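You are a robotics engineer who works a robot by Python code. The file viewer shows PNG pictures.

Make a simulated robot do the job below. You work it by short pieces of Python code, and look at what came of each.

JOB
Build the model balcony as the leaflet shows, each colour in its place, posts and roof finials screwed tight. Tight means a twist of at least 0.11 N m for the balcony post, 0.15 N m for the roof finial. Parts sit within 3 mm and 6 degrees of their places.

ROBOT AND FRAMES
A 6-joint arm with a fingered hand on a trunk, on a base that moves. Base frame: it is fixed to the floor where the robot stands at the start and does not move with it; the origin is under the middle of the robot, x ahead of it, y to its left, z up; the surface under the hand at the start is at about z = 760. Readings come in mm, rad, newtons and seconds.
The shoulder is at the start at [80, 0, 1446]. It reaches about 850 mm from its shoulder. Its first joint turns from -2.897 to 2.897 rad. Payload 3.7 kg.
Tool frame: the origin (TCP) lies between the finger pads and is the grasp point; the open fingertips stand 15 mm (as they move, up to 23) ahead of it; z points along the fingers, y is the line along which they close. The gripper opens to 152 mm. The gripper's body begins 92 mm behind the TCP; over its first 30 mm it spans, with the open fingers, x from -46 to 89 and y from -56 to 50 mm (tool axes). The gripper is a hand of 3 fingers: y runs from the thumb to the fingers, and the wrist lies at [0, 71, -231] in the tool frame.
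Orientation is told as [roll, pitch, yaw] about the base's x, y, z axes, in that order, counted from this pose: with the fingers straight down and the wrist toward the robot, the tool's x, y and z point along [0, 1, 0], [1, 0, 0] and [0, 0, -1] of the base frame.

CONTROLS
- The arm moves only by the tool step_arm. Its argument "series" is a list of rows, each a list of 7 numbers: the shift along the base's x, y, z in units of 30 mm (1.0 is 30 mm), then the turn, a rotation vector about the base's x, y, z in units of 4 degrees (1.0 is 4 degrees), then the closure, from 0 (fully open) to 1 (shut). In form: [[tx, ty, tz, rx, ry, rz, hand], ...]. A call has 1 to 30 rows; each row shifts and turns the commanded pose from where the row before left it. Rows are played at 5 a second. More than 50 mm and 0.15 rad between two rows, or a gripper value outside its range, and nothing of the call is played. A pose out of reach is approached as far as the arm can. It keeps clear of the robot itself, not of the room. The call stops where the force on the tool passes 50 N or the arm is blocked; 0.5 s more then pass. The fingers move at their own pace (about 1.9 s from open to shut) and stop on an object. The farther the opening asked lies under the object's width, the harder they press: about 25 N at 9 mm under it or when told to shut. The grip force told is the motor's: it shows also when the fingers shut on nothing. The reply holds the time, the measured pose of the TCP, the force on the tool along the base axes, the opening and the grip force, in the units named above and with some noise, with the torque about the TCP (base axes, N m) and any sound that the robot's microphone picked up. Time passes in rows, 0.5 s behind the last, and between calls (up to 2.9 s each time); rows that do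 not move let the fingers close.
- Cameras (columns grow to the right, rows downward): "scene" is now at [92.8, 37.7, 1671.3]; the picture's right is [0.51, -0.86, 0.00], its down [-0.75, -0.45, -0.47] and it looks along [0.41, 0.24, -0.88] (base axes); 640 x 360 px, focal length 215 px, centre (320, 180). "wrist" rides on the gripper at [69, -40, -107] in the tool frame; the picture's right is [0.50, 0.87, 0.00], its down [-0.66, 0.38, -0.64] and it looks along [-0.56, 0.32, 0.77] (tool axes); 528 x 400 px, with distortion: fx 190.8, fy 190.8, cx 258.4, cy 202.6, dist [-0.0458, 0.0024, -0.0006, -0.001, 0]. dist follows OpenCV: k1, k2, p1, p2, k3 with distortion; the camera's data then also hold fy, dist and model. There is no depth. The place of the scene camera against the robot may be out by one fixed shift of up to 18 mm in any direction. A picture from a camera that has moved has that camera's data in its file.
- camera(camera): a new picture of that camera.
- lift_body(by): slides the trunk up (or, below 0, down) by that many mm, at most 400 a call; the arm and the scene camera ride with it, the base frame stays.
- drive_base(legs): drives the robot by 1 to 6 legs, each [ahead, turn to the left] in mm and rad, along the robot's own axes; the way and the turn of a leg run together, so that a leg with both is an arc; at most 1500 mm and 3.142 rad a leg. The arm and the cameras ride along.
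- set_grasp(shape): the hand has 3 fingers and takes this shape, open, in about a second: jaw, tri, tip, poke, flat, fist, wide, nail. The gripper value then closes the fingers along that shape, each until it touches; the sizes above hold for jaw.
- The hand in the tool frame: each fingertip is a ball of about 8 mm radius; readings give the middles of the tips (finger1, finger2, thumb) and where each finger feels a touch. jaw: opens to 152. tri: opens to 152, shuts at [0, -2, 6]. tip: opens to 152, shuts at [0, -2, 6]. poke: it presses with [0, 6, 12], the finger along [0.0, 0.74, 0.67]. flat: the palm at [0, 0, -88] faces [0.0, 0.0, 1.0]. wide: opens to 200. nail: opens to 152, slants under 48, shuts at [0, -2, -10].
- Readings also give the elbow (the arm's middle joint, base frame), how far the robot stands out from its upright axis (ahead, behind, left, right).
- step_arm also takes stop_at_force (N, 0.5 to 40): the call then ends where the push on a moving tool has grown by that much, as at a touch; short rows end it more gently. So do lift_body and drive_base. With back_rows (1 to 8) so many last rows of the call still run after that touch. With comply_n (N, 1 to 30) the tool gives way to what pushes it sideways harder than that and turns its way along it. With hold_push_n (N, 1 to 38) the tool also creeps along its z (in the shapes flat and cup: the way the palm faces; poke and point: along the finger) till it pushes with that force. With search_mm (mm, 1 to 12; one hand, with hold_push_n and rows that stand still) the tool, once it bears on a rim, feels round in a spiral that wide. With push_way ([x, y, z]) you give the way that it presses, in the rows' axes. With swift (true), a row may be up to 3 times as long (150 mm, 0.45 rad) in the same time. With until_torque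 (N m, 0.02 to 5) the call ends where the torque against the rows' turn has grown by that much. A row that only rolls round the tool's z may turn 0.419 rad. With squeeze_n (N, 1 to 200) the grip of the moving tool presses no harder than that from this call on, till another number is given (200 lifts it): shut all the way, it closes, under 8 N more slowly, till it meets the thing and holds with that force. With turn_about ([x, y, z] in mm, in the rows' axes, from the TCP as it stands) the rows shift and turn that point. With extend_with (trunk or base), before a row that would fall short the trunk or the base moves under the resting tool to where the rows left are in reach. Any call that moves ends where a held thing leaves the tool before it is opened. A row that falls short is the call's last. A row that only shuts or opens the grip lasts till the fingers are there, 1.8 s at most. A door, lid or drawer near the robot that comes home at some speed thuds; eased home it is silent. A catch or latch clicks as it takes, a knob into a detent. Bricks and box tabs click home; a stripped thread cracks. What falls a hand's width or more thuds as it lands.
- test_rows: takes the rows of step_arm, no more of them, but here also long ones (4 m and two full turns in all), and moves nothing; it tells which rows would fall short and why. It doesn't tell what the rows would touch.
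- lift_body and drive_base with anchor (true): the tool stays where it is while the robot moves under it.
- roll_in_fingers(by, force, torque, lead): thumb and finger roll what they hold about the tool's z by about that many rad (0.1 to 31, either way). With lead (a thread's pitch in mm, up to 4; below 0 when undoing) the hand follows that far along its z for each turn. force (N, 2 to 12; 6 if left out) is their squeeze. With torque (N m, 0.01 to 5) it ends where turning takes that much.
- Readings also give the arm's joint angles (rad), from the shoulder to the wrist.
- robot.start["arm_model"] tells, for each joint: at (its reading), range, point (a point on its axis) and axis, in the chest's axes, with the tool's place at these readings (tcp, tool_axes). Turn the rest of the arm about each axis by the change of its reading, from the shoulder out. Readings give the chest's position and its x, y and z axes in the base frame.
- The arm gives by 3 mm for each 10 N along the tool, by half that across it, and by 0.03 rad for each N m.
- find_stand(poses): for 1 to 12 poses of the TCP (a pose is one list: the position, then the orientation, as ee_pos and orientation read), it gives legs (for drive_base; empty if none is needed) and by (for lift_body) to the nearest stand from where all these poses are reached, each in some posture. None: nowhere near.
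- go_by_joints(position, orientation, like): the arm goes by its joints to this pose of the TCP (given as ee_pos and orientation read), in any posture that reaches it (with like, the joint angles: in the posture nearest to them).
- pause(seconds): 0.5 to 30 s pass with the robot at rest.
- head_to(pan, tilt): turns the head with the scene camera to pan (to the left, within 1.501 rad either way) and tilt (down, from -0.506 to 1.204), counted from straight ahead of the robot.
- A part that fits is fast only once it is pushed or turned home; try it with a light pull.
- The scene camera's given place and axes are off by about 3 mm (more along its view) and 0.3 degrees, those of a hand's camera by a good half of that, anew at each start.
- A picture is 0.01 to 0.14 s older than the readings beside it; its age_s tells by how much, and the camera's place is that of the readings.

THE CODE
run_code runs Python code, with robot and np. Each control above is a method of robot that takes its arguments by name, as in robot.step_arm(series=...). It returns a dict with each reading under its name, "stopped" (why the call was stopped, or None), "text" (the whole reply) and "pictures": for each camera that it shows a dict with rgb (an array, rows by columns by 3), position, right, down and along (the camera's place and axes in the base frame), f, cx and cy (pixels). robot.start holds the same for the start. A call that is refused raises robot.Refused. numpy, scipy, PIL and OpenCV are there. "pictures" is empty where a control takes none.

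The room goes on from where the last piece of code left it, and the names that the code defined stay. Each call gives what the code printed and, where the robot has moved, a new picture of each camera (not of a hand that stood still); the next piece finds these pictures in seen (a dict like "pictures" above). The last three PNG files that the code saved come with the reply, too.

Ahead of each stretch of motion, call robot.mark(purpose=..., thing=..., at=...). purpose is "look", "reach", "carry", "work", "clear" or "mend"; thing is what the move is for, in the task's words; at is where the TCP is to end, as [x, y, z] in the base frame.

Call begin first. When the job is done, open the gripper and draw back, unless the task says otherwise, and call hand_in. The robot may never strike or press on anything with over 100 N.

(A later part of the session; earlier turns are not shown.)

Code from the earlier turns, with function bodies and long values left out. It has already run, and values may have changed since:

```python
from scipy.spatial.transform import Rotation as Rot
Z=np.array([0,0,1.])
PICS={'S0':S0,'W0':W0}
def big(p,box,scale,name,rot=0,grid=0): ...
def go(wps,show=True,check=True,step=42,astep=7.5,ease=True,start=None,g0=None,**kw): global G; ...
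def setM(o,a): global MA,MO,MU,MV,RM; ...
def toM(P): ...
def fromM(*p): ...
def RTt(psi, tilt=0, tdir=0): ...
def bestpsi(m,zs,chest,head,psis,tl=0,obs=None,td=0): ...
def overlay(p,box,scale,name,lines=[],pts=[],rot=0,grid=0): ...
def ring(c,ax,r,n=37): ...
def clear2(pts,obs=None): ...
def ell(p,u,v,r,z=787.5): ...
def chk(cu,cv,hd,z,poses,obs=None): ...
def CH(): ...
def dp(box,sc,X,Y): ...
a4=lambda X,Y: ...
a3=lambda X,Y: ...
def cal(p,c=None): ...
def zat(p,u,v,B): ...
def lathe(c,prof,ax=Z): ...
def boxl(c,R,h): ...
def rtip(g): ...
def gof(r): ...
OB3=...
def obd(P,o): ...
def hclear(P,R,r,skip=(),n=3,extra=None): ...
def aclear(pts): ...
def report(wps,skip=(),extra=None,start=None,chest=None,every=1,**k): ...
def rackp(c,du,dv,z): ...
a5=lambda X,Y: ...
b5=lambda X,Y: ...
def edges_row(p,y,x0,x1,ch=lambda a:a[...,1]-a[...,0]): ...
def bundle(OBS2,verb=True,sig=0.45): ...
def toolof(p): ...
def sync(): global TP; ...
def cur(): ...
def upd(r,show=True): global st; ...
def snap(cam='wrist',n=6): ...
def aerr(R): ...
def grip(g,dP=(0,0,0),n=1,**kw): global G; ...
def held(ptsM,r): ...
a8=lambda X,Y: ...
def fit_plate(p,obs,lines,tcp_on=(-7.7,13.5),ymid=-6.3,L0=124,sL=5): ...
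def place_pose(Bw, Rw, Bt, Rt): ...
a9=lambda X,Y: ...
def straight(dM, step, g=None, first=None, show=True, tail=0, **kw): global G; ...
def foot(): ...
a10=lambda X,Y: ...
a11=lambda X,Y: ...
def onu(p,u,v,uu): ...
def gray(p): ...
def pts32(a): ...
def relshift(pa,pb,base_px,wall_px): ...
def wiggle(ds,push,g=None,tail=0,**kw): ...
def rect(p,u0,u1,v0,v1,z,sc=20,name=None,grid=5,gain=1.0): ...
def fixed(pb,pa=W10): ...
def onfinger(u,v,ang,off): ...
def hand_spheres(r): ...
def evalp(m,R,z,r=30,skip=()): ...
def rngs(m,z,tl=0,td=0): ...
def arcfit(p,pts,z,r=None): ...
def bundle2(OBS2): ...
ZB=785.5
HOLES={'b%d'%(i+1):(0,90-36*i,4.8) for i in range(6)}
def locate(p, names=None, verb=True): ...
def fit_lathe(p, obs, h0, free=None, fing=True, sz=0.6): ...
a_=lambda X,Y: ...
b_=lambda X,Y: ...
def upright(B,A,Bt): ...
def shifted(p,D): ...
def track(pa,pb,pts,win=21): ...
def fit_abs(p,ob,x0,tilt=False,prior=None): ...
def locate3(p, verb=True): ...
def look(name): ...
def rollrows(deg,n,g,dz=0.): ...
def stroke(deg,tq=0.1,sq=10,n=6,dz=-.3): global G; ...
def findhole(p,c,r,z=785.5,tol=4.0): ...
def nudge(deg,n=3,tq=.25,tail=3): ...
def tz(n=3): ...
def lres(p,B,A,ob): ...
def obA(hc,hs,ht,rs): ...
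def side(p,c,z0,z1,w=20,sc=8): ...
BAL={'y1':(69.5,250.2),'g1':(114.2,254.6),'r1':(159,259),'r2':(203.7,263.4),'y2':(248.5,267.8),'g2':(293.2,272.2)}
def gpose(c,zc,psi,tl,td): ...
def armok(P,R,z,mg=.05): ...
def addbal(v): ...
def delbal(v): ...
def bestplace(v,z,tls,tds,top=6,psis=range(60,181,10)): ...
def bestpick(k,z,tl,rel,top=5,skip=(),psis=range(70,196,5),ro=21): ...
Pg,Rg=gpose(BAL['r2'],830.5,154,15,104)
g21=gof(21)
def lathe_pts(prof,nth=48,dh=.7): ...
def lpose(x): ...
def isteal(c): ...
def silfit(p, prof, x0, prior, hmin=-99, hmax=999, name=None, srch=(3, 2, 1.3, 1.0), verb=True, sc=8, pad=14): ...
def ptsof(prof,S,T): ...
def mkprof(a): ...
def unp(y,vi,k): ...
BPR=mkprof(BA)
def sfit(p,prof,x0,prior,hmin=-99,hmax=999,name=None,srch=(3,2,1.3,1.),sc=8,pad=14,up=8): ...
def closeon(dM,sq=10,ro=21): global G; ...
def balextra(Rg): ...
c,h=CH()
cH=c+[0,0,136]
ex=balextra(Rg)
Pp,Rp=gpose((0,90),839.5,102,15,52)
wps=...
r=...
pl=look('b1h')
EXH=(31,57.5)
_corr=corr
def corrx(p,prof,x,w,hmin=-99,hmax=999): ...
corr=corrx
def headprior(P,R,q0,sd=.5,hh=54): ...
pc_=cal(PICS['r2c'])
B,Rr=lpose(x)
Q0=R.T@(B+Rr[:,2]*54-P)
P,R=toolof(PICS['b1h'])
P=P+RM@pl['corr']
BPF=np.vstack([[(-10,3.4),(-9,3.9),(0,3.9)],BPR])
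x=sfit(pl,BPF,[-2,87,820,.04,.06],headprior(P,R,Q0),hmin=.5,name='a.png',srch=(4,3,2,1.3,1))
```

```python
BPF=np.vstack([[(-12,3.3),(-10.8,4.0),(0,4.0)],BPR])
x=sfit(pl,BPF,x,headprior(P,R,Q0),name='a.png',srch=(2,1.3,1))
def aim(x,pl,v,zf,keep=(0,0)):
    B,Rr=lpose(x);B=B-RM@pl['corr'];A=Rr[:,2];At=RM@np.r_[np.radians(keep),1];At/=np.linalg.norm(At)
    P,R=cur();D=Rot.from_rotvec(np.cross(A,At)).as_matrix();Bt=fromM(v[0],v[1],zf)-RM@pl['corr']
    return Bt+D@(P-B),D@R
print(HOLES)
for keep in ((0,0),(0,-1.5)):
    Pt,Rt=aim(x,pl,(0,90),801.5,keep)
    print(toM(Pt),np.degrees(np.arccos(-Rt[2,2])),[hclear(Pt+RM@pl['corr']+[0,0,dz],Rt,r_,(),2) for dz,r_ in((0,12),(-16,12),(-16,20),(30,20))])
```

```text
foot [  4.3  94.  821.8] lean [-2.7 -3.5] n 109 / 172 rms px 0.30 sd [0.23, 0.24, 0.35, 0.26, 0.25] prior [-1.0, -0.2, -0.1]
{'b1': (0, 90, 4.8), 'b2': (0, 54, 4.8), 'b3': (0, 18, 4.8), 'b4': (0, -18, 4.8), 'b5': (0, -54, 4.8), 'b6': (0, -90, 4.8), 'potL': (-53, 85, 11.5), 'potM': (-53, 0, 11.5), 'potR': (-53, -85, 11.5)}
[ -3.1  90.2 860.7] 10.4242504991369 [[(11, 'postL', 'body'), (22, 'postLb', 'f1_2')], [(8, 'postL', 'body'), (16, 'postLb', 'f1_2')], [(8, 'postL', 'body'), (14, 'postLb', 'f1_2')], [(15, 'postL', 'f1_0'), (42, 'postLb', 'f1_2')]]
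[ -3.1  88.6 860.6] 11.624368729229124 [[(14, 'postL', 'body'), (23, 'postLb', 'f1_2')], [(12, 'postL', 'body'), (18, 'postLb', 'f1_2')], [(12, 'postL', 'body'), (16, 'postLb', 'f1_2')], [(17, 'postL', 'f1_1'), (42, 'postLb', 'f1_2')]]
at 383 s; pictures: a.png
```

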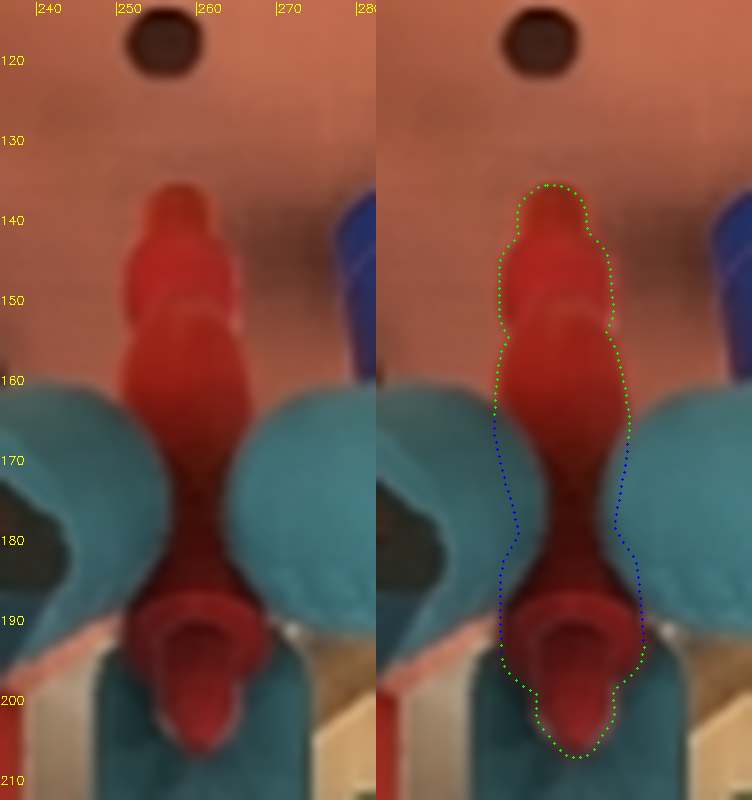

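```python
def refit(name,x0,out='a.png'):
    pl=look(name);P,R=toolof(PICS[name]);P=P+RM@pl['corr']
    x=sfit(pl,BPF,x0,headprior(P,R,Q0),name=out,srch=(3,2,1.3,1))
    B,Rr=lpose(x);print('peg end',toM(B-12*Rr[:,2]));return pl,x
Pt,Rt=aim(x,pl,(0,90),801.5)
r=go([(Pt,Rt,1)],step=20)
pl,x=refit('b1i',[0,90,801.5,0,0])
```

```text
t 383.7 M [ -0.9  90.3 860.3] F [-0.   0.2  0.2] T [0.01, -0.01, -0.01] w 9.2 gf 10.3 stop: None
    fingertips: [[9.5, 5.9, 6.3], [-10.6, 5.9, 5.8], [0.3, -12.5, 6.1]] | touch: [[4.1, 2.5, 6.2], [-5.8, 3.1, 5.3], [0.1, -7.4, 6.3]]
n 5 corr [-0.47, -0.59, 0.05, 0.03, -0.01, -0.0] rms px 0.04
tcp in map [ -1.4  89.7 860.4]
foot [ -0.1  90.7 800.8] lean [ 0.6 -0.2] n 110 / 174 rms px 0.36 sd [0.24, 0.23, 0.4, 0.26, 0.25] prior [-0.7, -0.2, -0.3]
peg end [ -0.3  90.7 788.9]
at 384 s; pictures: scene, wrist, a.png
```

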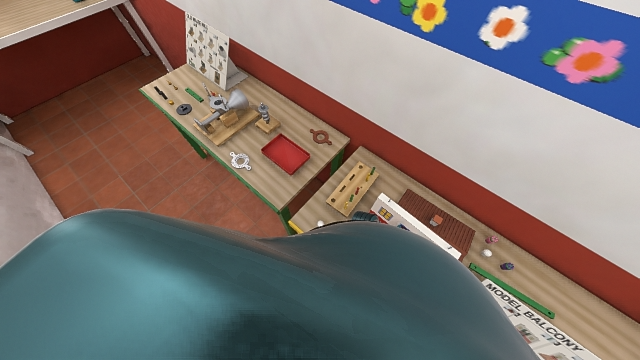

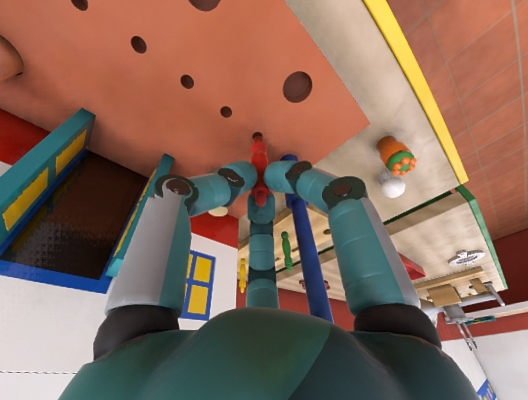

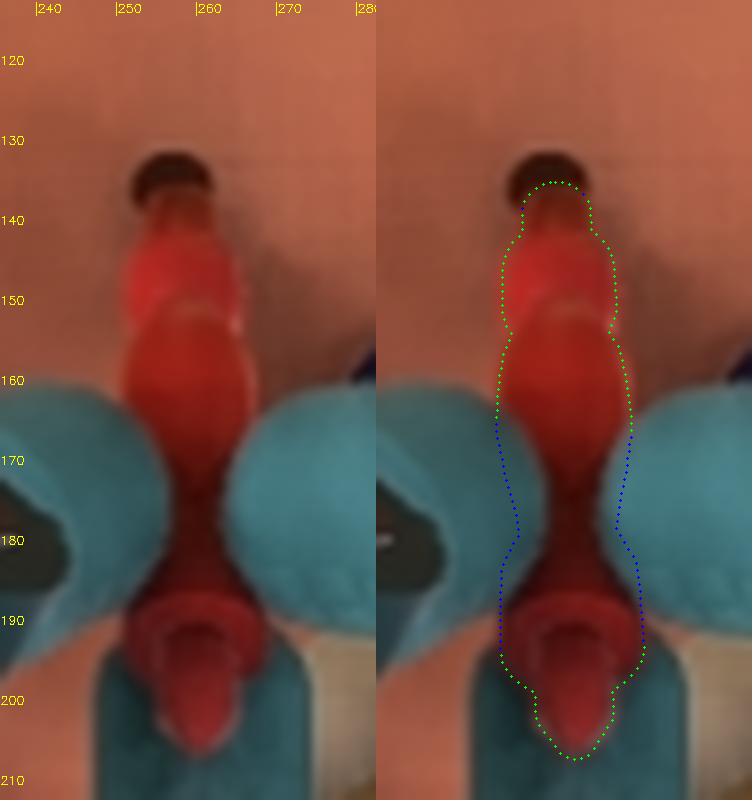

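```python
r=straight([0,0,-17],3,first=[.2,-.6,0],stop_at_force=3)
pl,x=refit('b1j',[0,90,toM(cur()[0])[2]-59.5,0,0])
```

```text
t 385.2 M [ -0.8  89.5 853.5] F [0.4 0.4 1. ] T [0.01, 0.03, -0.01] w 10.0 gf 9.9 stop: stopped in row 5: the force on the tool changed by as much as was asked; the commanded pose now lies on the row's line, as far along as the tool got
    fingertips: [[9.8, 6.0, 4.7], [-10.6, 5.9, 5.8], [0.3, -12.5, 6.1]] | touch: [[4.6, 1.7, 6.2], [-5.6, 3.0, 4.4], [0.1, -6.8, 5.5]] | stopped in row 5: the force on the tool changed by as much as was asked; the commanded pose now lies on the row's line, as far along as the tool got
n 4 corr [-0.07, -0.18, 0.76, -0.0, -0.02, 0.02] rms px 0.02
tcp in map [ -0.9  89.3 854.3]
foot [ -0.   90.7 794.6] lean [ 1.8 -0.4] n 109 / 176 rms px 0.35 sd [0.25, 0.26, 0.4, 0.28, 0.28] prior [-2.2, -0.2, 0.3]
peg end [ -0.4  90.8 782.6]
at 385 s; pictures: scene, wrist, a.png
```

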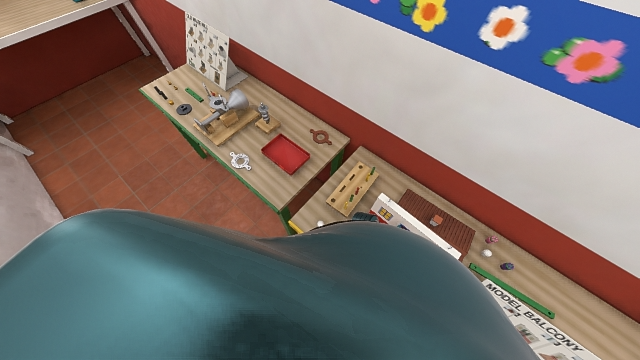

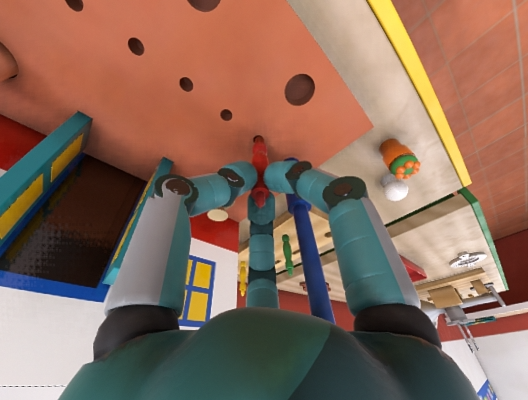

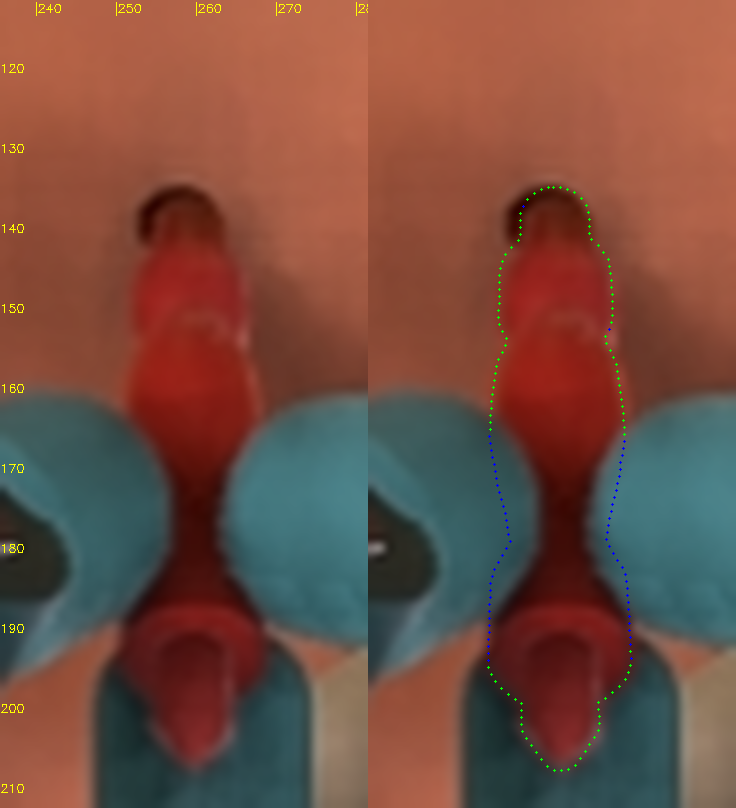

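```python
def reseat(d,up=1.5,down=13,f=3,step=2.5):
    n=int(np.ceil((down+up)/step))
    rows=[[0,0,up/30,0,0,0,1],[*(RM@np.array([*d,0.])/30).tolist(),0,0,0,1],[0,0,0,0,0,0,1]]+[[0,0,-(down+up)/n/30,0,0,0,1]]*n
    return upd(robot.step_arm(series=rows,stop_at_force=f))
r=reseat([.6,-.9],down=11.5,f=3.5)
pl=look('b1k');big(pl,(235,125,285,215),8,'a.png',0,10)
```

```text
t 387.5 M [ -2.   88.7 843.7] F [-0.6 -0.1  0.3] T [0.02, -0.01, 0.04] w 9.9 gf 9.7 stop: None
    fingertips: [[9.8, 6.3, 6.3], [-10.6, 5.9, 5.8], [0.3, -12.5, 6.1]] | touch: [[4.9, 1.7, 5.8], [-5.5, 2.2, 5.5], [0.4, -6.4, 5.7]]
n 4 corr [1.1, -0.5, -0.48, -0.01, -0.02, 0.01] rms px 0.02
tcp in map [ -0.9  88.2 843.2]
at 388 s; pictures: scene, wrist, a.png
```

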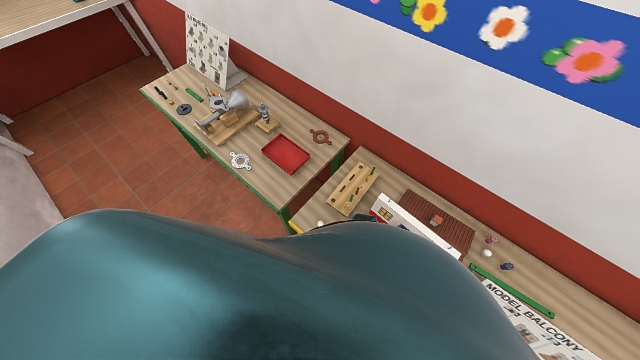

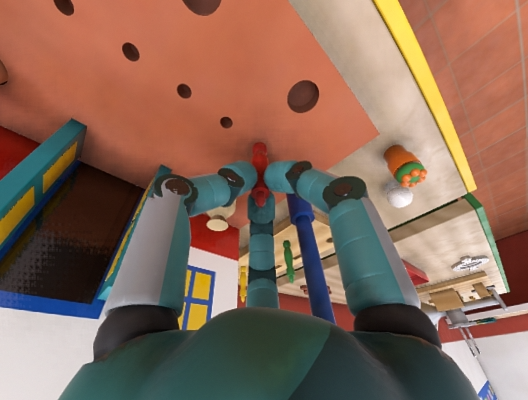

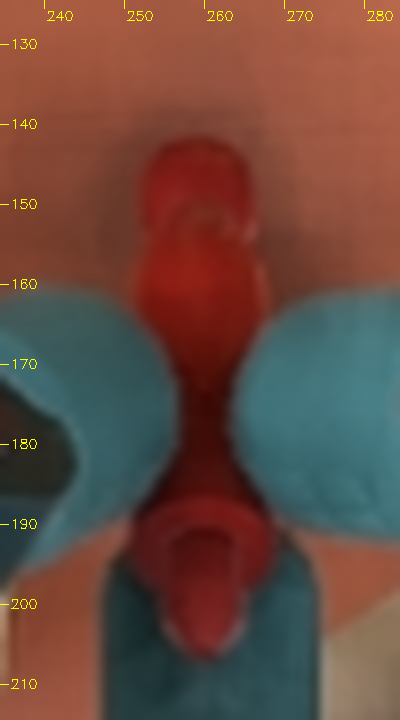

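```python
r=straight([0,0,-3],1.5,stop_at_force=2.5)
robot.mark(purpose='clear',thing='red baluster',at=fromM(8,84,955).round().tolist())
r=grip(gof(19.5),n=0)
pl=look('b1l')
EXH=(99,99)
x=sfit(pl,BPR,[0,90,785.5,0,0],lambda x:np.r_[(x[:3]-[0,90,785.5])/2,x[3:]/.05],name='a.png')
EXH=(31,57.5)
```

```text
t 388.6 M [ -1.5  88.  841.3] F [-0.2  0.7  0.4] T [0.02, -0.02, -0.01] w 9.8 gf 10.0 stop: stopped in row 2: the force on the tool changed by as much as was asked; the commanded pose now lies on the row's line, as far along as the tool got
    fingertips: [[9.8, 6.3, 6.3], [-10.6, 5.9, 5.8], [0.3, -12.5, 6.1]] | touch: [[4.9, 2.4, 5.8], [-6.0, 3.6, 5.6], [-0.3, -7.0, 6.1]] | stopped in row 2: the force on the tool changed by as much as was asked; the commanded pose now lies on the row's line, as far along as the tool got
t 389.8 M [ -1.6  87.9 841.1] F [-0.4 -0.4 -0.2] T [0.01, 0.03, 0.02] w 24.1 gf 0.1 stop: None
    mean force: [-0.03, -0.03, 0.43] | fingertips: [[16.1, 10.3, 6.4], [-16.6, 10.2, 5.4], [-0.2, -19.4, 6.8]]
n 4 corr [0.58, 0.21, 0.89, 0.0, 0.0, -0.02] rms px 0.04
tcp in map [ -1.   88.1 842. ]
foot [  1.1  90.9 783.3] lean [-0.2  0.2] n 165 / 165 rms px 0.31 sd [0.37, 0.37, 0.82, 0.41, 0.42] prior [0.6, 0.4, -1.1, -0.1, 0.1]
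at 390 s; pictures: scene, wrist, a.png
```

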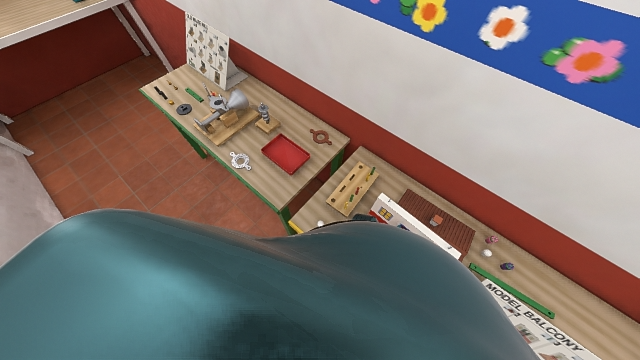

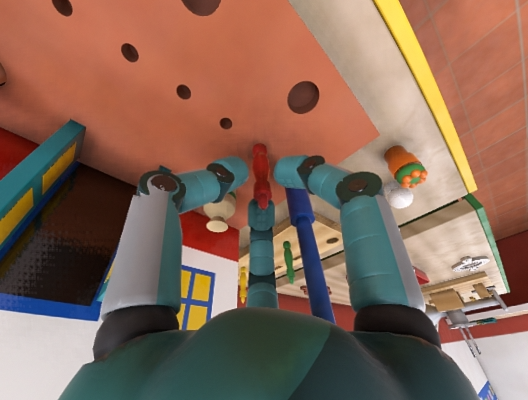

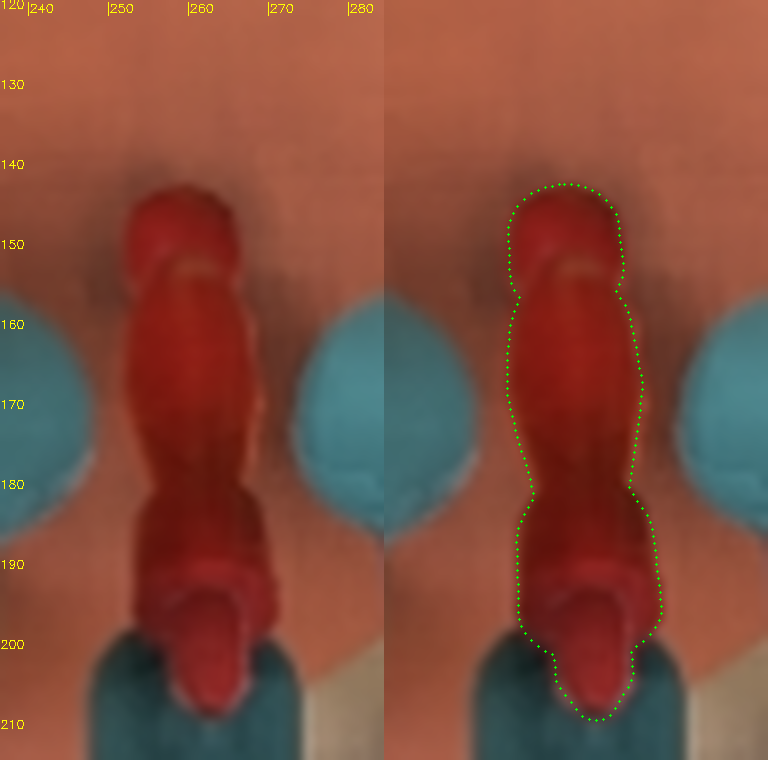

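```python
pk=locate3(cal(PICS['b1k']));P,R=toolof(PICS['b1k']);P=P+RM@pk['corr']
x=sfit(pk,BPR,[0,90,785.5,0,0],lambda x:np.r_[(x[:3]-[0,90,785.5])/[.5,.5,.3],x[3:]/.05])
B,Rr=lpose(x);print(R.T@(B+Rr[:,2]*54-P))
x=sfit(pk,BPR,[0,90,785.5,0,0],lambda x:np.r_[(x[:3]-[0,90,785.5])/[5,5,5],x[3:]/.05])
B,Rr=lpose(x);print(R.T@(B+Rr[:,2]*54-P))
addbal(90)
Pg,Rg=gpose(BAL['r1'],831.5,180,17,350)
for z in (1471,1440,1420,1400,1380):print(z,armok(Pg,Rg,z),evalp(toM(Pg),Rg,z))
for ps in (170,175,180,185,190):
    Pq,Rq=gpose(BAL['r1'],831.5,ps,17,ps+170);print(ps,[hclear(Pq+[0,0,dz],Rq,21,('r1','r1p'),2) for dz in (0,40)],evalp(toM(Pq),Rq,1471))
```

```text
n 4 corr [1.1, -0.5, -0.48, -0.01, -0.02, 0.01] rms px 0.02
foot [  0.1  89.9 785.4] lean [-0.  -2.2] n 99 / 163 rms px 0.32 sd [0.19, 0.18, 0.31, 0.28, 0.27] prior [0.2, -0.1, -0.3, -0.0, -0.8]
[-0.3 -0.9  3.8]
foot [  1.4  91.2 782.4] lean [ 1.3 -1. ] n 100 / 163 rms px 0.30 sd [0.6, 0.59, 1.42, 0.7, 0.68] prior [0.3, 0.2, -0.6, 0.5, -0.4]
[-2.8  0.4  7.4]
1471 True 0.57/e191/a104
1440 True 0.76/e178/a97
1420 True 0.84/e173/a92
1400 True 0.77/e169/a87
1380 True 0.70/e168/a82
170 [[(12, 'g1', 'f0_2'), (13, 'g1p', 'f0_1')], [(30, 'g1p', 'f0_2'), (35, 'g1', 'f0_2')]] 0.46/e208/a120
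175 [[(15, 'g1', 'f0_2'), (17, 'g1p', 'f0_1')], [(31, 'g1p', 'f0_2'), (36, 'g1', 'f0_2')]] 0.52/e199/a112
180 [[(18, 'g1', 'f0_2'), (20, 'g1p', 'f0_1')], [(33, 'g1p', 'f0_2'), (37, 'g1', 'f0_2')]] 0.57/e191/a104
185 [[(21, 'g1', 'f0_2'), (23, 'g1p', 'f0_1')], [(34, 'g1p', 'f1_2'), (37, 'g1', 'f1_2')]] 0.61/e184/a96
190 [[(20, 'g1', 'f1_2'), (23, 'g1p', 'f1_2')], [(32, 'g1p', 'f1_2'), (36, 'g1', 'f1_2')]] 0.64/e178/a88
at 390 s; pictures: none, as the robot has not moved
```

```python
for o in bestplace(-90,1471,(9,11,13),range(225,331,15),top=10,psis=range(20,181,5)):print(o[1:])
```

```text
((15, 'postR', 'body'), 13, 270, 45)
((15, 'postR', 'body'), 13, 285, 40)
((15, 'postR', 'body'), 13, 285, 45)
((13, 'postRb', 'f2_2'), 13, 255, 50)
((13, 'postR', 'cam'), 13, 255, 170)
((13, 'postRb', 'f2_2'), 13, 270, 50)
((13, 'postRb', 'f2_2'), 13, 285, 50)
((13, 'postR', 'body'), 13, 300, 45)
((13, 'postRb', 'f2_2'), 13, 300, 50)
((11, 'postR', 'body'), 11, 270, 45)
at 390 s; pictures: none, as the robot has not moved
```

```python
for tl,td,ps in((13,305,135),(13,300,130),(13,290,130),(13,295,125),(13,280,45),(13,285,42)):
    P,R=gpose((0,-90),838.5,ps,tl,td);print(tl,td,ps,evalp(toM(P),R,1471),evalp(toM(P+[0,0,40]),R,1471),evalp(toM(P+[0,0,110]),R,1471),[hclear(P+[0,0,dz],R,r,(),1) for dz,r in((0,12),(0,20),(40,20),(80,20))])
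```

```text
13 305 135 0.73/e31/a134 0.59/e23/a159 0.42/e22/a212 [[(12, 'postR', 'body')], [(12, 'postR', 'body')], [(15, 'postR', 'f2_0')], [(15, 'postR', 'f2_1')]]
13 300 130 0.87/e35/a126 0.73/e27/a152 0.47/e26/a206 [[(11, 'postR', 'f2_1')], [(12, 'postR', 'f2_0')], [(12, 'postR', 'f2_0')], [(12, 'postR', 'f2_1')]]
13 290 130 0.87/e40/a121 0.73/e33/a147 0.48/e32/a203 [[(13, 'postR', 'f2_1')], [(13, 'postR', 'f2_1')], [(13, 'postR', 'f2_1')], [(13, 'postR', 'f2_1')]]
13 295 125 0.92/e41/a118 0.76/e33/a145 0.49/e32/a201 [[(8, 'postR', 'f2_1')], [(8, 'postR', 'f2_0')], [(8, 'postR', 'f2_0')], [(9, 'postR', 'f2_1')]]
13 280 45 0.21/e133/a86 0.09/e126/a119 -0.08/e126/a183 [[(15, 'postR', 'body')], [(15, 'postR', 'body')], [(18, 'postR', 'f2_2')], [(18, 'postR', 'f2_2')]]
13 285 42 0.20/e131/a88 0.08/e124/a122 -0.10/e125/a185 [[(15, 'postR', 'body')], [(15, 'postR', 'body')], [(19, 'postR', 'f2_2')], [(19, 'postR', 'f2_2')]]
at 390 s; pictures: none, as the robot has not moved
```

```python
ZR=778.
Pg,Rg=gpose(BAL['r1'],ZR+53.5,182,17,347)
P,R=cur();g20=gof(20)
wps=[(P+RM@[0,-2,45],R,g20),(fromM(10,86,965),RTt(110,10,50),g20),(fromM(60,150,995),RTt(135,11,25),g21),(fromM(135,250,950),RTt(170,16,355),g21),(Pg+[0,0,45],Rg,g21),(Pg,Rg,g21)]
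report(wps,skip=('r1','r1p'))
```

```text
[ -1.9  86.6 862.8] lim 0.50 e51 (104, 'postL') [(6, 'b90p', 'f1_2'), (9, 'b90', 'f0_2')]
[ -0.5  85.7 903.7] lim 0.40 e48 (144, 'postL') [(18, 'postL', 'f1_1'), (35, 'b90p', 'f0_2')]
[  5.6  85.6 948.4] lim 0.30 e54 (186, 'postL') [(21, 'postL', 'f1_2'), (72, 'shL', 'f2_2')]
[ 13.1  87.7 970.4] lim 0.29 e61 (204, 'postL') [(27, 'postL', 'f1_2'), (80, 'wsL', 'f1_1')]
[ 25.1 101.3 982.4] lim 0.32 e69 (210, 'postL') [(23, 'postL', 'f0_2'), (75, 'wall', 'f2_2')]
[ 40.4 122.6 990.8] lim 0.35 e82 (211, 'postL') [(23, 'postL', 'f0_2'), (62, 'wall', 'f2_2')]
[ 56.  144.7 994.8] lim 0.40 e95 (209, 'postL') [(33, 'postL', 'f0_2'), (43, 'wsL', 'f2_2')]
[ 70.4 164.3 994. ] lim 0.46 e106 (205, 'postL') [(32, 'wsL', 'f2_2'), (37, 'wall', 'f2_2')]
[ 85.5 186.2 989.4] lim 0.54 e118 (199, 'postL') [(27, 'wall', 'f2_2'), (36, 'wsL', 'f2_2')]
[100.6 208.4 981.5] lim 0.63 e130 (192, 'postL') [(36, 'wall', 'f2_2'), (55, 'wsL', 'f2_1')]
[115.4 228.7 970.7] lim 0.73 e140 (185, 'postL') [(48, 'wall', 'f0_2'), (76, 'wsL', 'f0_1')]
[129.  244.6 957.3] lim 0.84 e149 (176, 'postL') [(50, 'wall', 'f0_1'), (77, 'wsL', 'f0_1')]
[142.4 254.6 936.7] lim 0.80 e158 (163, 'postL') [(45, 'wall', 'f0_1'), (75, 'wsL', 'f0_1')]
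[155.6 260.5 894.9] lim 0.82 e172 (138, 'postL') [(43, 'wall', 'f0_1'), (44, 'g1p', 'f0_2')]
[156.8 260.9 855.3] lim 0.67 e184 (114, 'postL') [(24, 'g1p', 'f0_2'), (25, 'g1', 'f0_2')]
[156.8 260.9 837.2] lim 0.56 e192 (105, 'postL') [(19, 'g1', 'f0_2'), (21, 'g1p', 'f0_1')]
at 390 s; pictures: none, as the robot has not moved
```

```python
robot.mark(purpose='reach',thing='red baluster',at=Pg.round().tolist())
wps[0]=(P+RM@[0.5,0,45],R,g20)
r=go(wps)
def prepick(k,name):
    global EXH
    PICS[name]=snap();p=cal(PICS[name]);P,R=toolof(PICS[name]);EXH=(99,99)
    x=sfit(p,BPR,[*BAL[k],777,0,0],lambda x:np.r_[(x[2]-777.5)/.7,x[3:]/.012],name='a.png');EXH=(31,57.5)
    B,Rr=lpose(x);d=(B+Rr[:,2]*53.5-P-R@[0,0,6])@RM;print('offset',d);return d
d=prepick('r1','r1g')
```

```text
t 393.6 M [156.7 260.4 838.7] F [ 0.3  0.2 -0.2] T [0.02, -0.02, 0.03] w 26.3 gf 0.1 stop: None
    fingertips: [[18.6, 10.8, 5.7], [-17.9, 9.1, 5.8], [0.8, -21.2, 5.7]]
foot [159.1 260.2 777.3] lean [-0.7 -0. ] n 98 / 106 rms px 0.29 sd [0.15, 0.28, 0.67, 0.2, 0.27] prior [-0.3, -1.1, -0.0]
offset [-0.1  0.2 -2.2]
at 394 s; pictures: scene, wrist, a.png
```

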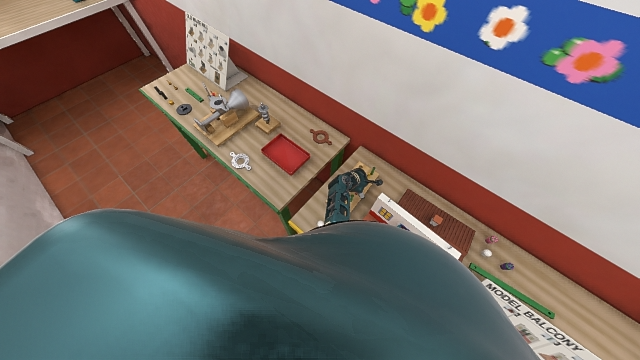

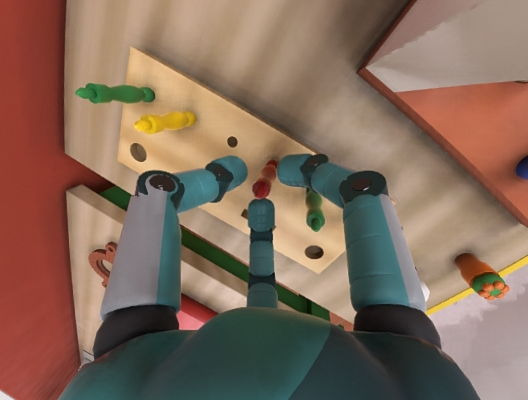

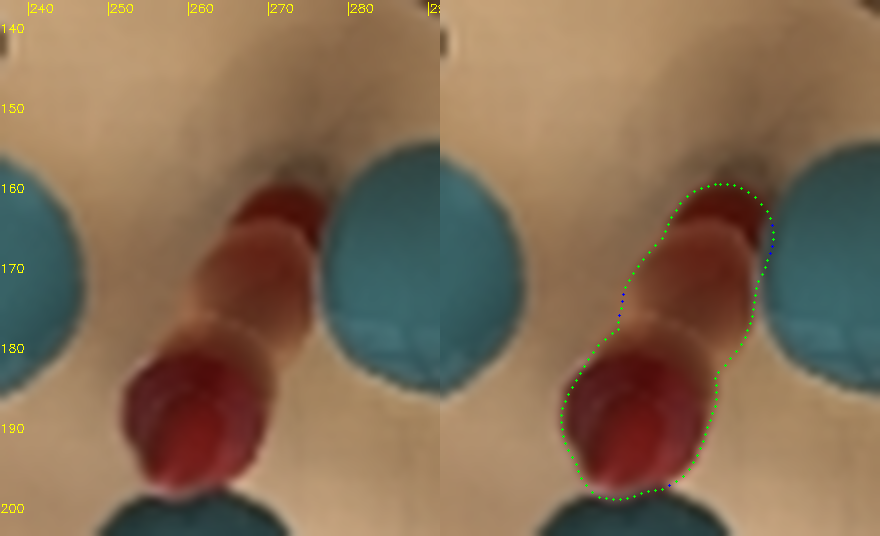

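```python
r=closeon([0,.2,-1.2],sq=12)
def postclose(k,name):
    global Q0
    PICS[name]=snap();p=cal(PICS[name]);P,R=toolof(PICS[name])
    x=sfit(p,BPR,[*BAL[k],777.5,0,0],lambda x:np.r_[headprior(P,R,[0,0,5.5],np.array([.7,.7,1.2]))(x),x[3:]/.015],name='a.png')
    B,Rr=lpose(x);Q0=R.T@(B+Rr[:,2]*54-P);print('head in tool',Q0);OB3.pop(k,None);OB3.pop(k+'p',None)
postclose('r1','r1c')
ex=balextra(Rg);P,R=cur()
Pp,Rp=gpose((0,-90),838.5,133,15,298)
wps=[(P+[0,0,40],R,1),(fromM(140,250,945),RTt(178,17,343),1),(fromM(58,150,1000),RTt(165,17,330),1),(fromM(20,10,985),RTt(148,16,313),1),(fromM(-2,-80,945),RTt(135,15,300),1),(Pp+[0,0,26],Rp,1)]
report(wps,extra=ex)
```

```text
t 395.2 M [157.3 260.  836.1] F [0.1 0.1 0. ] T [0.01, 0.04, 0.0] w 9.5 gf 11.9 stop: None
    fingertips: [[10.9, 5.8, 5.9], [-10.9, 6.2, 5.7], [0.0, -11.1, 5.7]] | touch: [[6.4, 3.8, 6.3], [-5.1, 4.0, 6.6], [0.4, -6.2, 4.3]]
foot [160.2 259.  776.8] lean [-1.2  0.6] n 53 / 110 rms px 0.26 sd [0.19, 0.37, 0.84, 0.25, 0.33] prior [0.3, -0.3, 0.2, -1.4, 0.7]
head in tool [ 0.2 -0.2  5.7]
[157.3 260.  858.9] lim 0.70 e181 (115, 'postL') [(14, 'rack', 'held'), (26, 'table', 'held')]
[154.5 258.7 901. ] lim 0.78 e170 (141, 'postL') [(29, 'g1', 'held'), (33, 'g1p', 'held')]
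[142.3 251.6 940.4] lim 0.69 e157 (165, 'postL') [(33, 'g1p', 'held'), (39, 'g1', 'held')]
[123.9 236.3 964.4] lim 0.67 e142 (180, 'postL') [(50, 'g1p', 'held'), (50, 'wall', 'f0_1')]
[ 95.9 207.5 984.7] lim 0.65 e116 (195, 'postL') [(44, 'wall', 'f0_2'), (69, 'wsL', 'f0_2')]
[ 69.1 171.8 997.6] lim 0.52 e87 (207, 'postL') [(43, 'wall', 'held'), (54, 'wsL', 'f2_2')]
[ 52.8 135.4 999.8] lim 0.44 e63 (212, 'postL') [(41, 'postL', 'held'), (53, 'wsL', 'f2_2')]
[ 41.3  96.3 997.2] lim 0.39 e42 (210, 'postL') [(44, 'postL', 'held'), (65, 'shL', 'held')]
[ 31.1  55.7 992.4] lim 0.36 e24 (206, 'postL') [(47, 'shL', 'held'), (56, 'postL', 'f1_1')]
[ 21.5  15.9 986.1] lim 0.36 e11 (204, 'postL') [(53, 'shL', 'held'), (67, 'shR', 'held')]
[ 10.4 -26.8 976.1] lim 0.37 e4 (204, 'postL') [(58, 'shR', 'held'), (80, 'shL', 'held')]
[  0.2 -67.6 958.7] lim 0.44 e8 (201, 'postL') [(43, 'postR', 'f2_2'), (68, 'postRb', 'held')]
[ -1.9 -82.8 934.1] lim 0.54 e14 (185, 'postL') [(22, 'postR', 'f2_1'), (42, 'postRb', 'held')]
[ -1.2 -87.9 892.7] lim 0.69 e20 (154, 'postL') [(15, 'postR', 'f2_1'), (30, 'postRb', 'held')]
[ -0.7 -88.6 870.3] lim 0.78 e25 (138, 'postL') [(12, 'base', 'held'), (15, 'postR', 'f2_1')]
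at 395 s; pictures: scene, wrist, a.png
```

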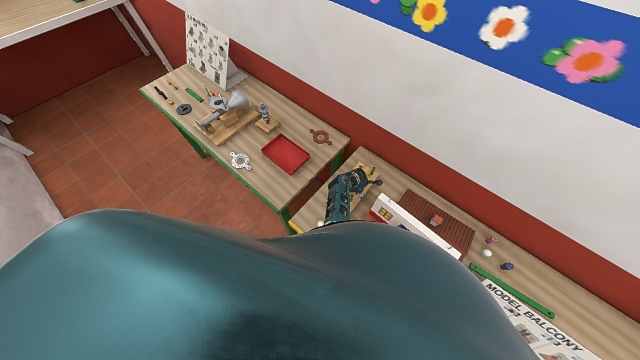

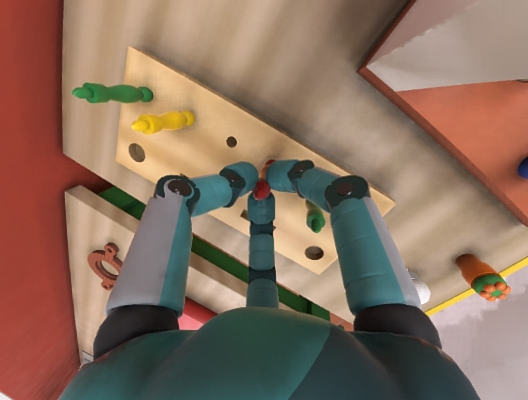

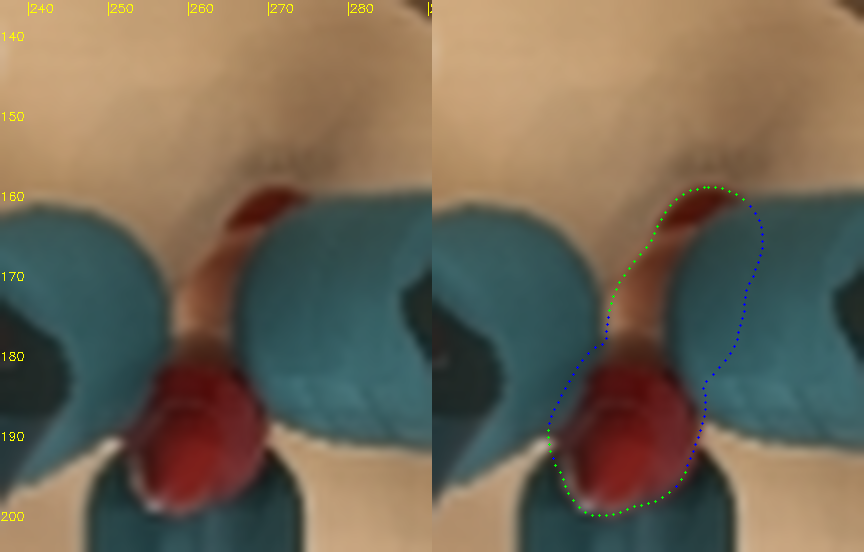

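```python
wps=[(P+[0,0,40],R,1),(fromM(140,250,945),RTt(175,17,340),1),(fromM(60,150,1000),RTt(156,16,321),1),(fromM(36,10,985),RTt(137,15,302),1),(fromM(6,-78,945),RTt(133,14,298),1),(Pp+[0,0,28],Rp,1)]
report(wps,extra=ex,every=2)
robot.mark(purpose='carry',thing='red baluster',at=Pp.round().tolist())
r=go(wps)
BPF=np.vstack([[(-11,3.3),(-10,4.0),(0,4.0)],BPR])
pl=look('b6h');big(pl,(235,125,300,205),9,'a.png',0,10)
```

```text
[157.3 260.  858.6] lim 0.70 e182 (115, 'postL') [(14, 'rack', 'held'), (26, 'g1p', 'f0_2')]
[142.6 251.8 939.6] lim 0.74 e161 (167, 'postL') [(33, 'g1p', 'held'), (38, 'g1', 'held')]
[ 97.8 208.2 984.2] lim 0.68 e128 (195, 'postL') [(44, 'wall', 'f2_2'), (68, 'wsL', 'f2_2')]
[ 55.7 136.5 999.8] lim 0.50 e85 (208, 'postL') [(43, 'postL', 'held'), (51, 'wsL', 'f2_2')]
[ 44.7  55.1 992.4] lim 0.44 e59 (200, 'postL') [(38, 'shL', 'held'), (65, 'postL', 'f1_1')]
[ 24.3 -25.6 976. ] lim 0.43 e33 (195, 'postL') [(46, 'shR', 'held'), (69, 'shL', 'held')]
[  4.5 -81.6 934.8] lim 0.55 e23 (183, 'postL') [(25, 'postR', 'f2_1'), (44, 'postRb', 'held')]
[ -0.7 -88.6 872.3] lim 0.77 e25 (139, 'postL') [(14, 'base', 'held'), (15, 'postR', 'f2_1')]
t 398.7 M [ -1.  -86.7 871.3] F [-0.3  0.4  0.6] T [0.02, 0.02, 0.04] w 9.8 gf 11.9 stop: None
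    fingertips: [[10.9, 5.8, 5.9], [-10.9, 6.2, 5.7], [-0.4, -11.8, 5.4]] | touch: [[5.0, 4.5, 6.5], [-6.1, 3.9, 6.3], [-0.2, -6.0, 4.3]]
n 4 corr [-0.33, 0.61, 0.61, -0.03, 0.02, -0.01] rms px 0.03
tcp in map [ -1.4 -86.1 871.9]
at 399 s; pictures: scene, wrist, a.png
```

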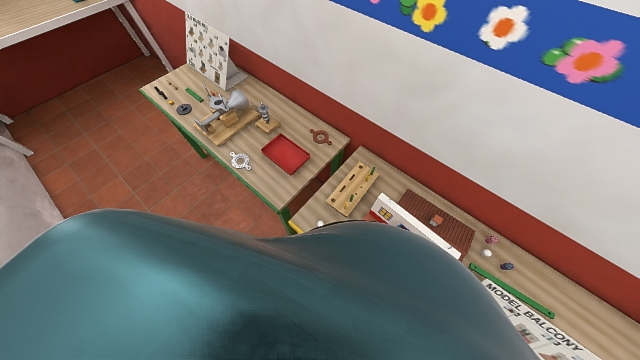

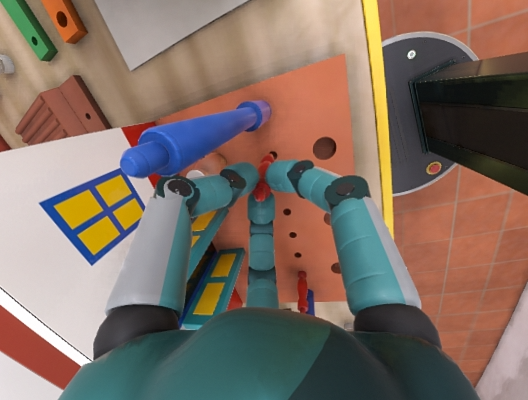

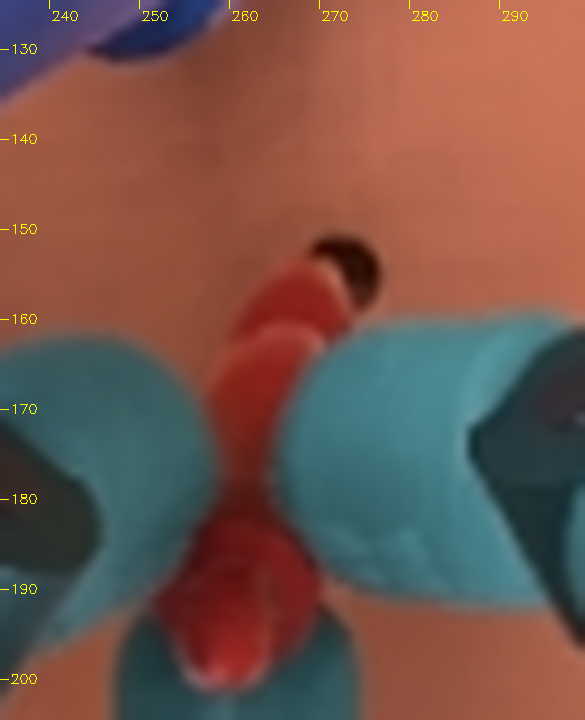

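```python
P,R=toolof(PICS['b6h']);P=P+RM@pl['corr']
def guess(P,R,frac,Rg):
    a=Rg.T@Z;a=a*(1-frac)+np.array([0,0,-1.])*frac;a/=np.linalg.norm(a);A=R@a;B=P+R@Q0-54*A;return np.r_[toM(B),(A@RM)[:2]]
x=sfit(pl,BPF,guess(P,R,.35,Rg),headprior(P,R,Q0),name='a.png',srch=(3,2,1.3,1))
for keep in ((0,0),(0,1.5)):
    Pt,Rt=aim(x,pl,(0,-90),799.5,keep)
    print(toM(Pt),np.degrees(np.arccos(-Rt[2,2])),[hclear(Pt+RM@pl['corr']+[0,0,dz],Rt,r_,(),2) for dz,r_ in((0,12),(-15,12),(-15,20),(30,20))])
```

```text
foot [  0.3 -92.  812.8] lean [-1.2  4.9] n 63 / 122 rms px 0.34 sd [0.22, 0.23, 0.51, 0.22, 0.27] prior [-0.2, 0.4, -0.4]
[ -0.1 -89.8 858.3] 10.268421317659556 [[(9, 'postR', 'body'), (20, 'postRb', 'f2_2')], [(7, 'postR', 'body'), (15, 'postRb', 'f2_2')], [(7, 'postR', 'body'), (13, 'postRb', 'f2_2')], [(13, 'postR', 'f2_0'), (39, 'postRb', 'f2_2')]]
[ -0.1 -88.2 858.3] 11.544815856539707 [[(13, 'postR', 'body'), (22, 'postRb', 'f2_2')], [(11, 'postR', 'body'), (16, 'postRb', 'f2_2')], [(11, 'postR', 'body'), (14, 'postRb', 'f2_2')], [(15, 'postR', 'f2_0'), (40, 'postRb', 'f2_2')]]
at 399 s; pictures: a.png
```

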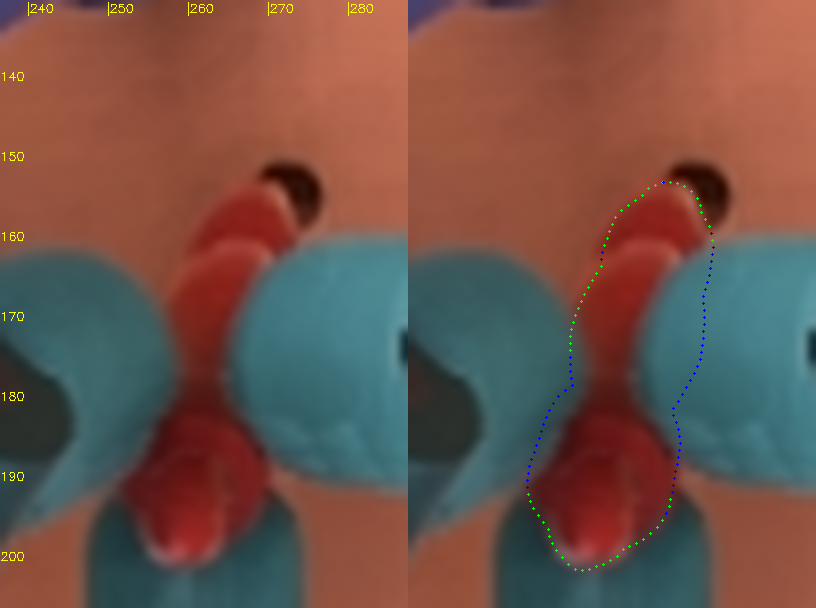

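```python
Pt,Rt=aim(x,pl,(0,-89.9),799.5,(0,.7))
r=go([(Pt,Rt,1)],step=20)
def refit(name,x0,out='a.png'):
    pl=look(name);P,R=toolof(PICS[name]);P=P+RM@pl['corr']
    x=sfit(pl,BPF,x0,headprior(P,R,Q0),name=out,srch=(3,2,1.3,1))
    B,Rr=lpose(x);print('peg end',toM(B-11*Rr[:,2]));return pl,x
pl,x=refit('b6i',[0,-90,799.5,0,0.012])
```

```text
t 399.7 M [  1.3 -90.3 860.3] F [-0.1  0.8  0.1] T [0.04, 0.0, 0.01] w 10.1 gf 12.1 stop: None
    fingertips: [[10.9, 5.8, 5.9], [-10.9, 6.2, 5.7], [-0.4, -11.8, 5.4]] | touch: [[6.3, 4.5, 6.8], [-6.2, 4.2, 6.4], [0.3, -6.0, 4.0]]
n 4 corr [-1.62, 1.28, -1.13, 0.01, 0.03, -0.01] rms px 0.05
tcp in map [ -0.3 -89.  859.2]
foot [  0.  -90.6 799.7] lean [0.1 0.7] n 63 / 122 rms px 0.31 sd [0.21, 0.23, 0.49, 0.22, 0.24] prior [-0.2, 0.5, -0.4]
peg end [ -0.  -90.7 788.7]
at 400 s; pictures: scene, wrist, a.png
```

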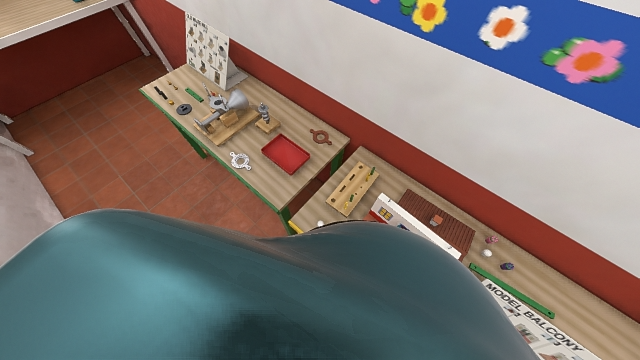

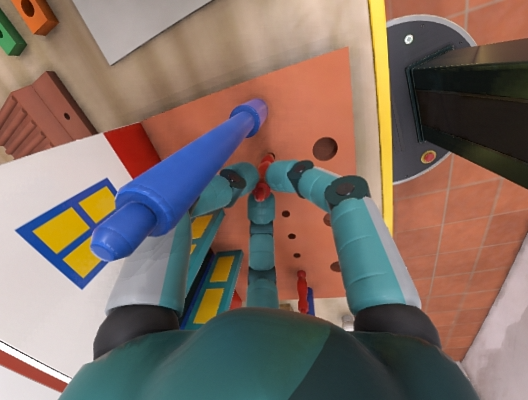

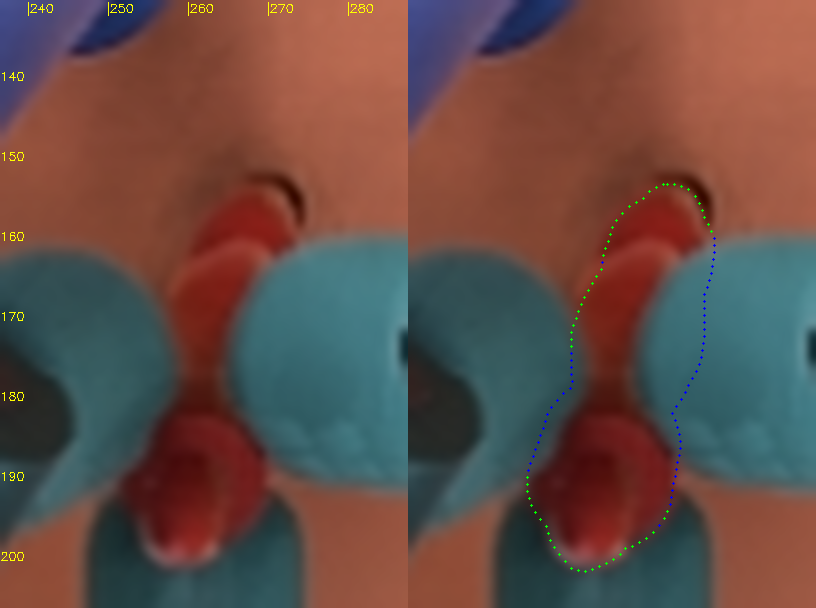

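```python
B,Rr=lpose(x)
overlay(pl,(255,145,285,170),28,'a.png',[ring(fromM(0,-90,ZB),Z,4.8),ring(B-10*Rr[:,2],Z,4.0)],[],0,5)
```

```text
at 400 s; pictures: a.png
```

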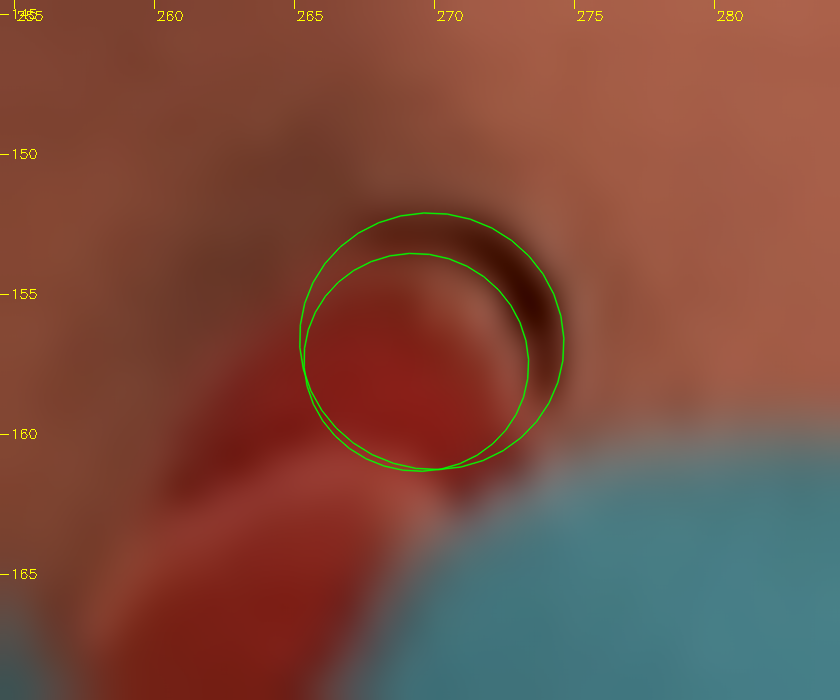

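```python
r=straight([0,0,-17],3,first=[0,.7,0],stop_at_force=3.5)
pl=look('b6j');big(pl,(235,135,300,210),8,'a.png',0,10)
```

```text
t 401.6 M [  0.1 -90.  842.4] F [ 0.  -0.2 -0.6] T [0.0, 0.01, -0.02] w 10.1 gf 12.7 stop: None
    fingertips: [[10.9, 5.8, 5.9], [-10.9, 6.2, 5.7], [-0.4, -11.8, 5.4]] | touch: [[6.1, 4.8, 6.8], [-6.7, 4.2, 5.3], [-0.4, -6.5, 4.2]]
n 4 corr [-0.17, 2.07, 0.3, -0.01, 0.0, 0.01] rms px 0.02
tcp in map [ -0.1 -88.  842.7]
at 402 s; pictures: scene, wrist, a.png
```

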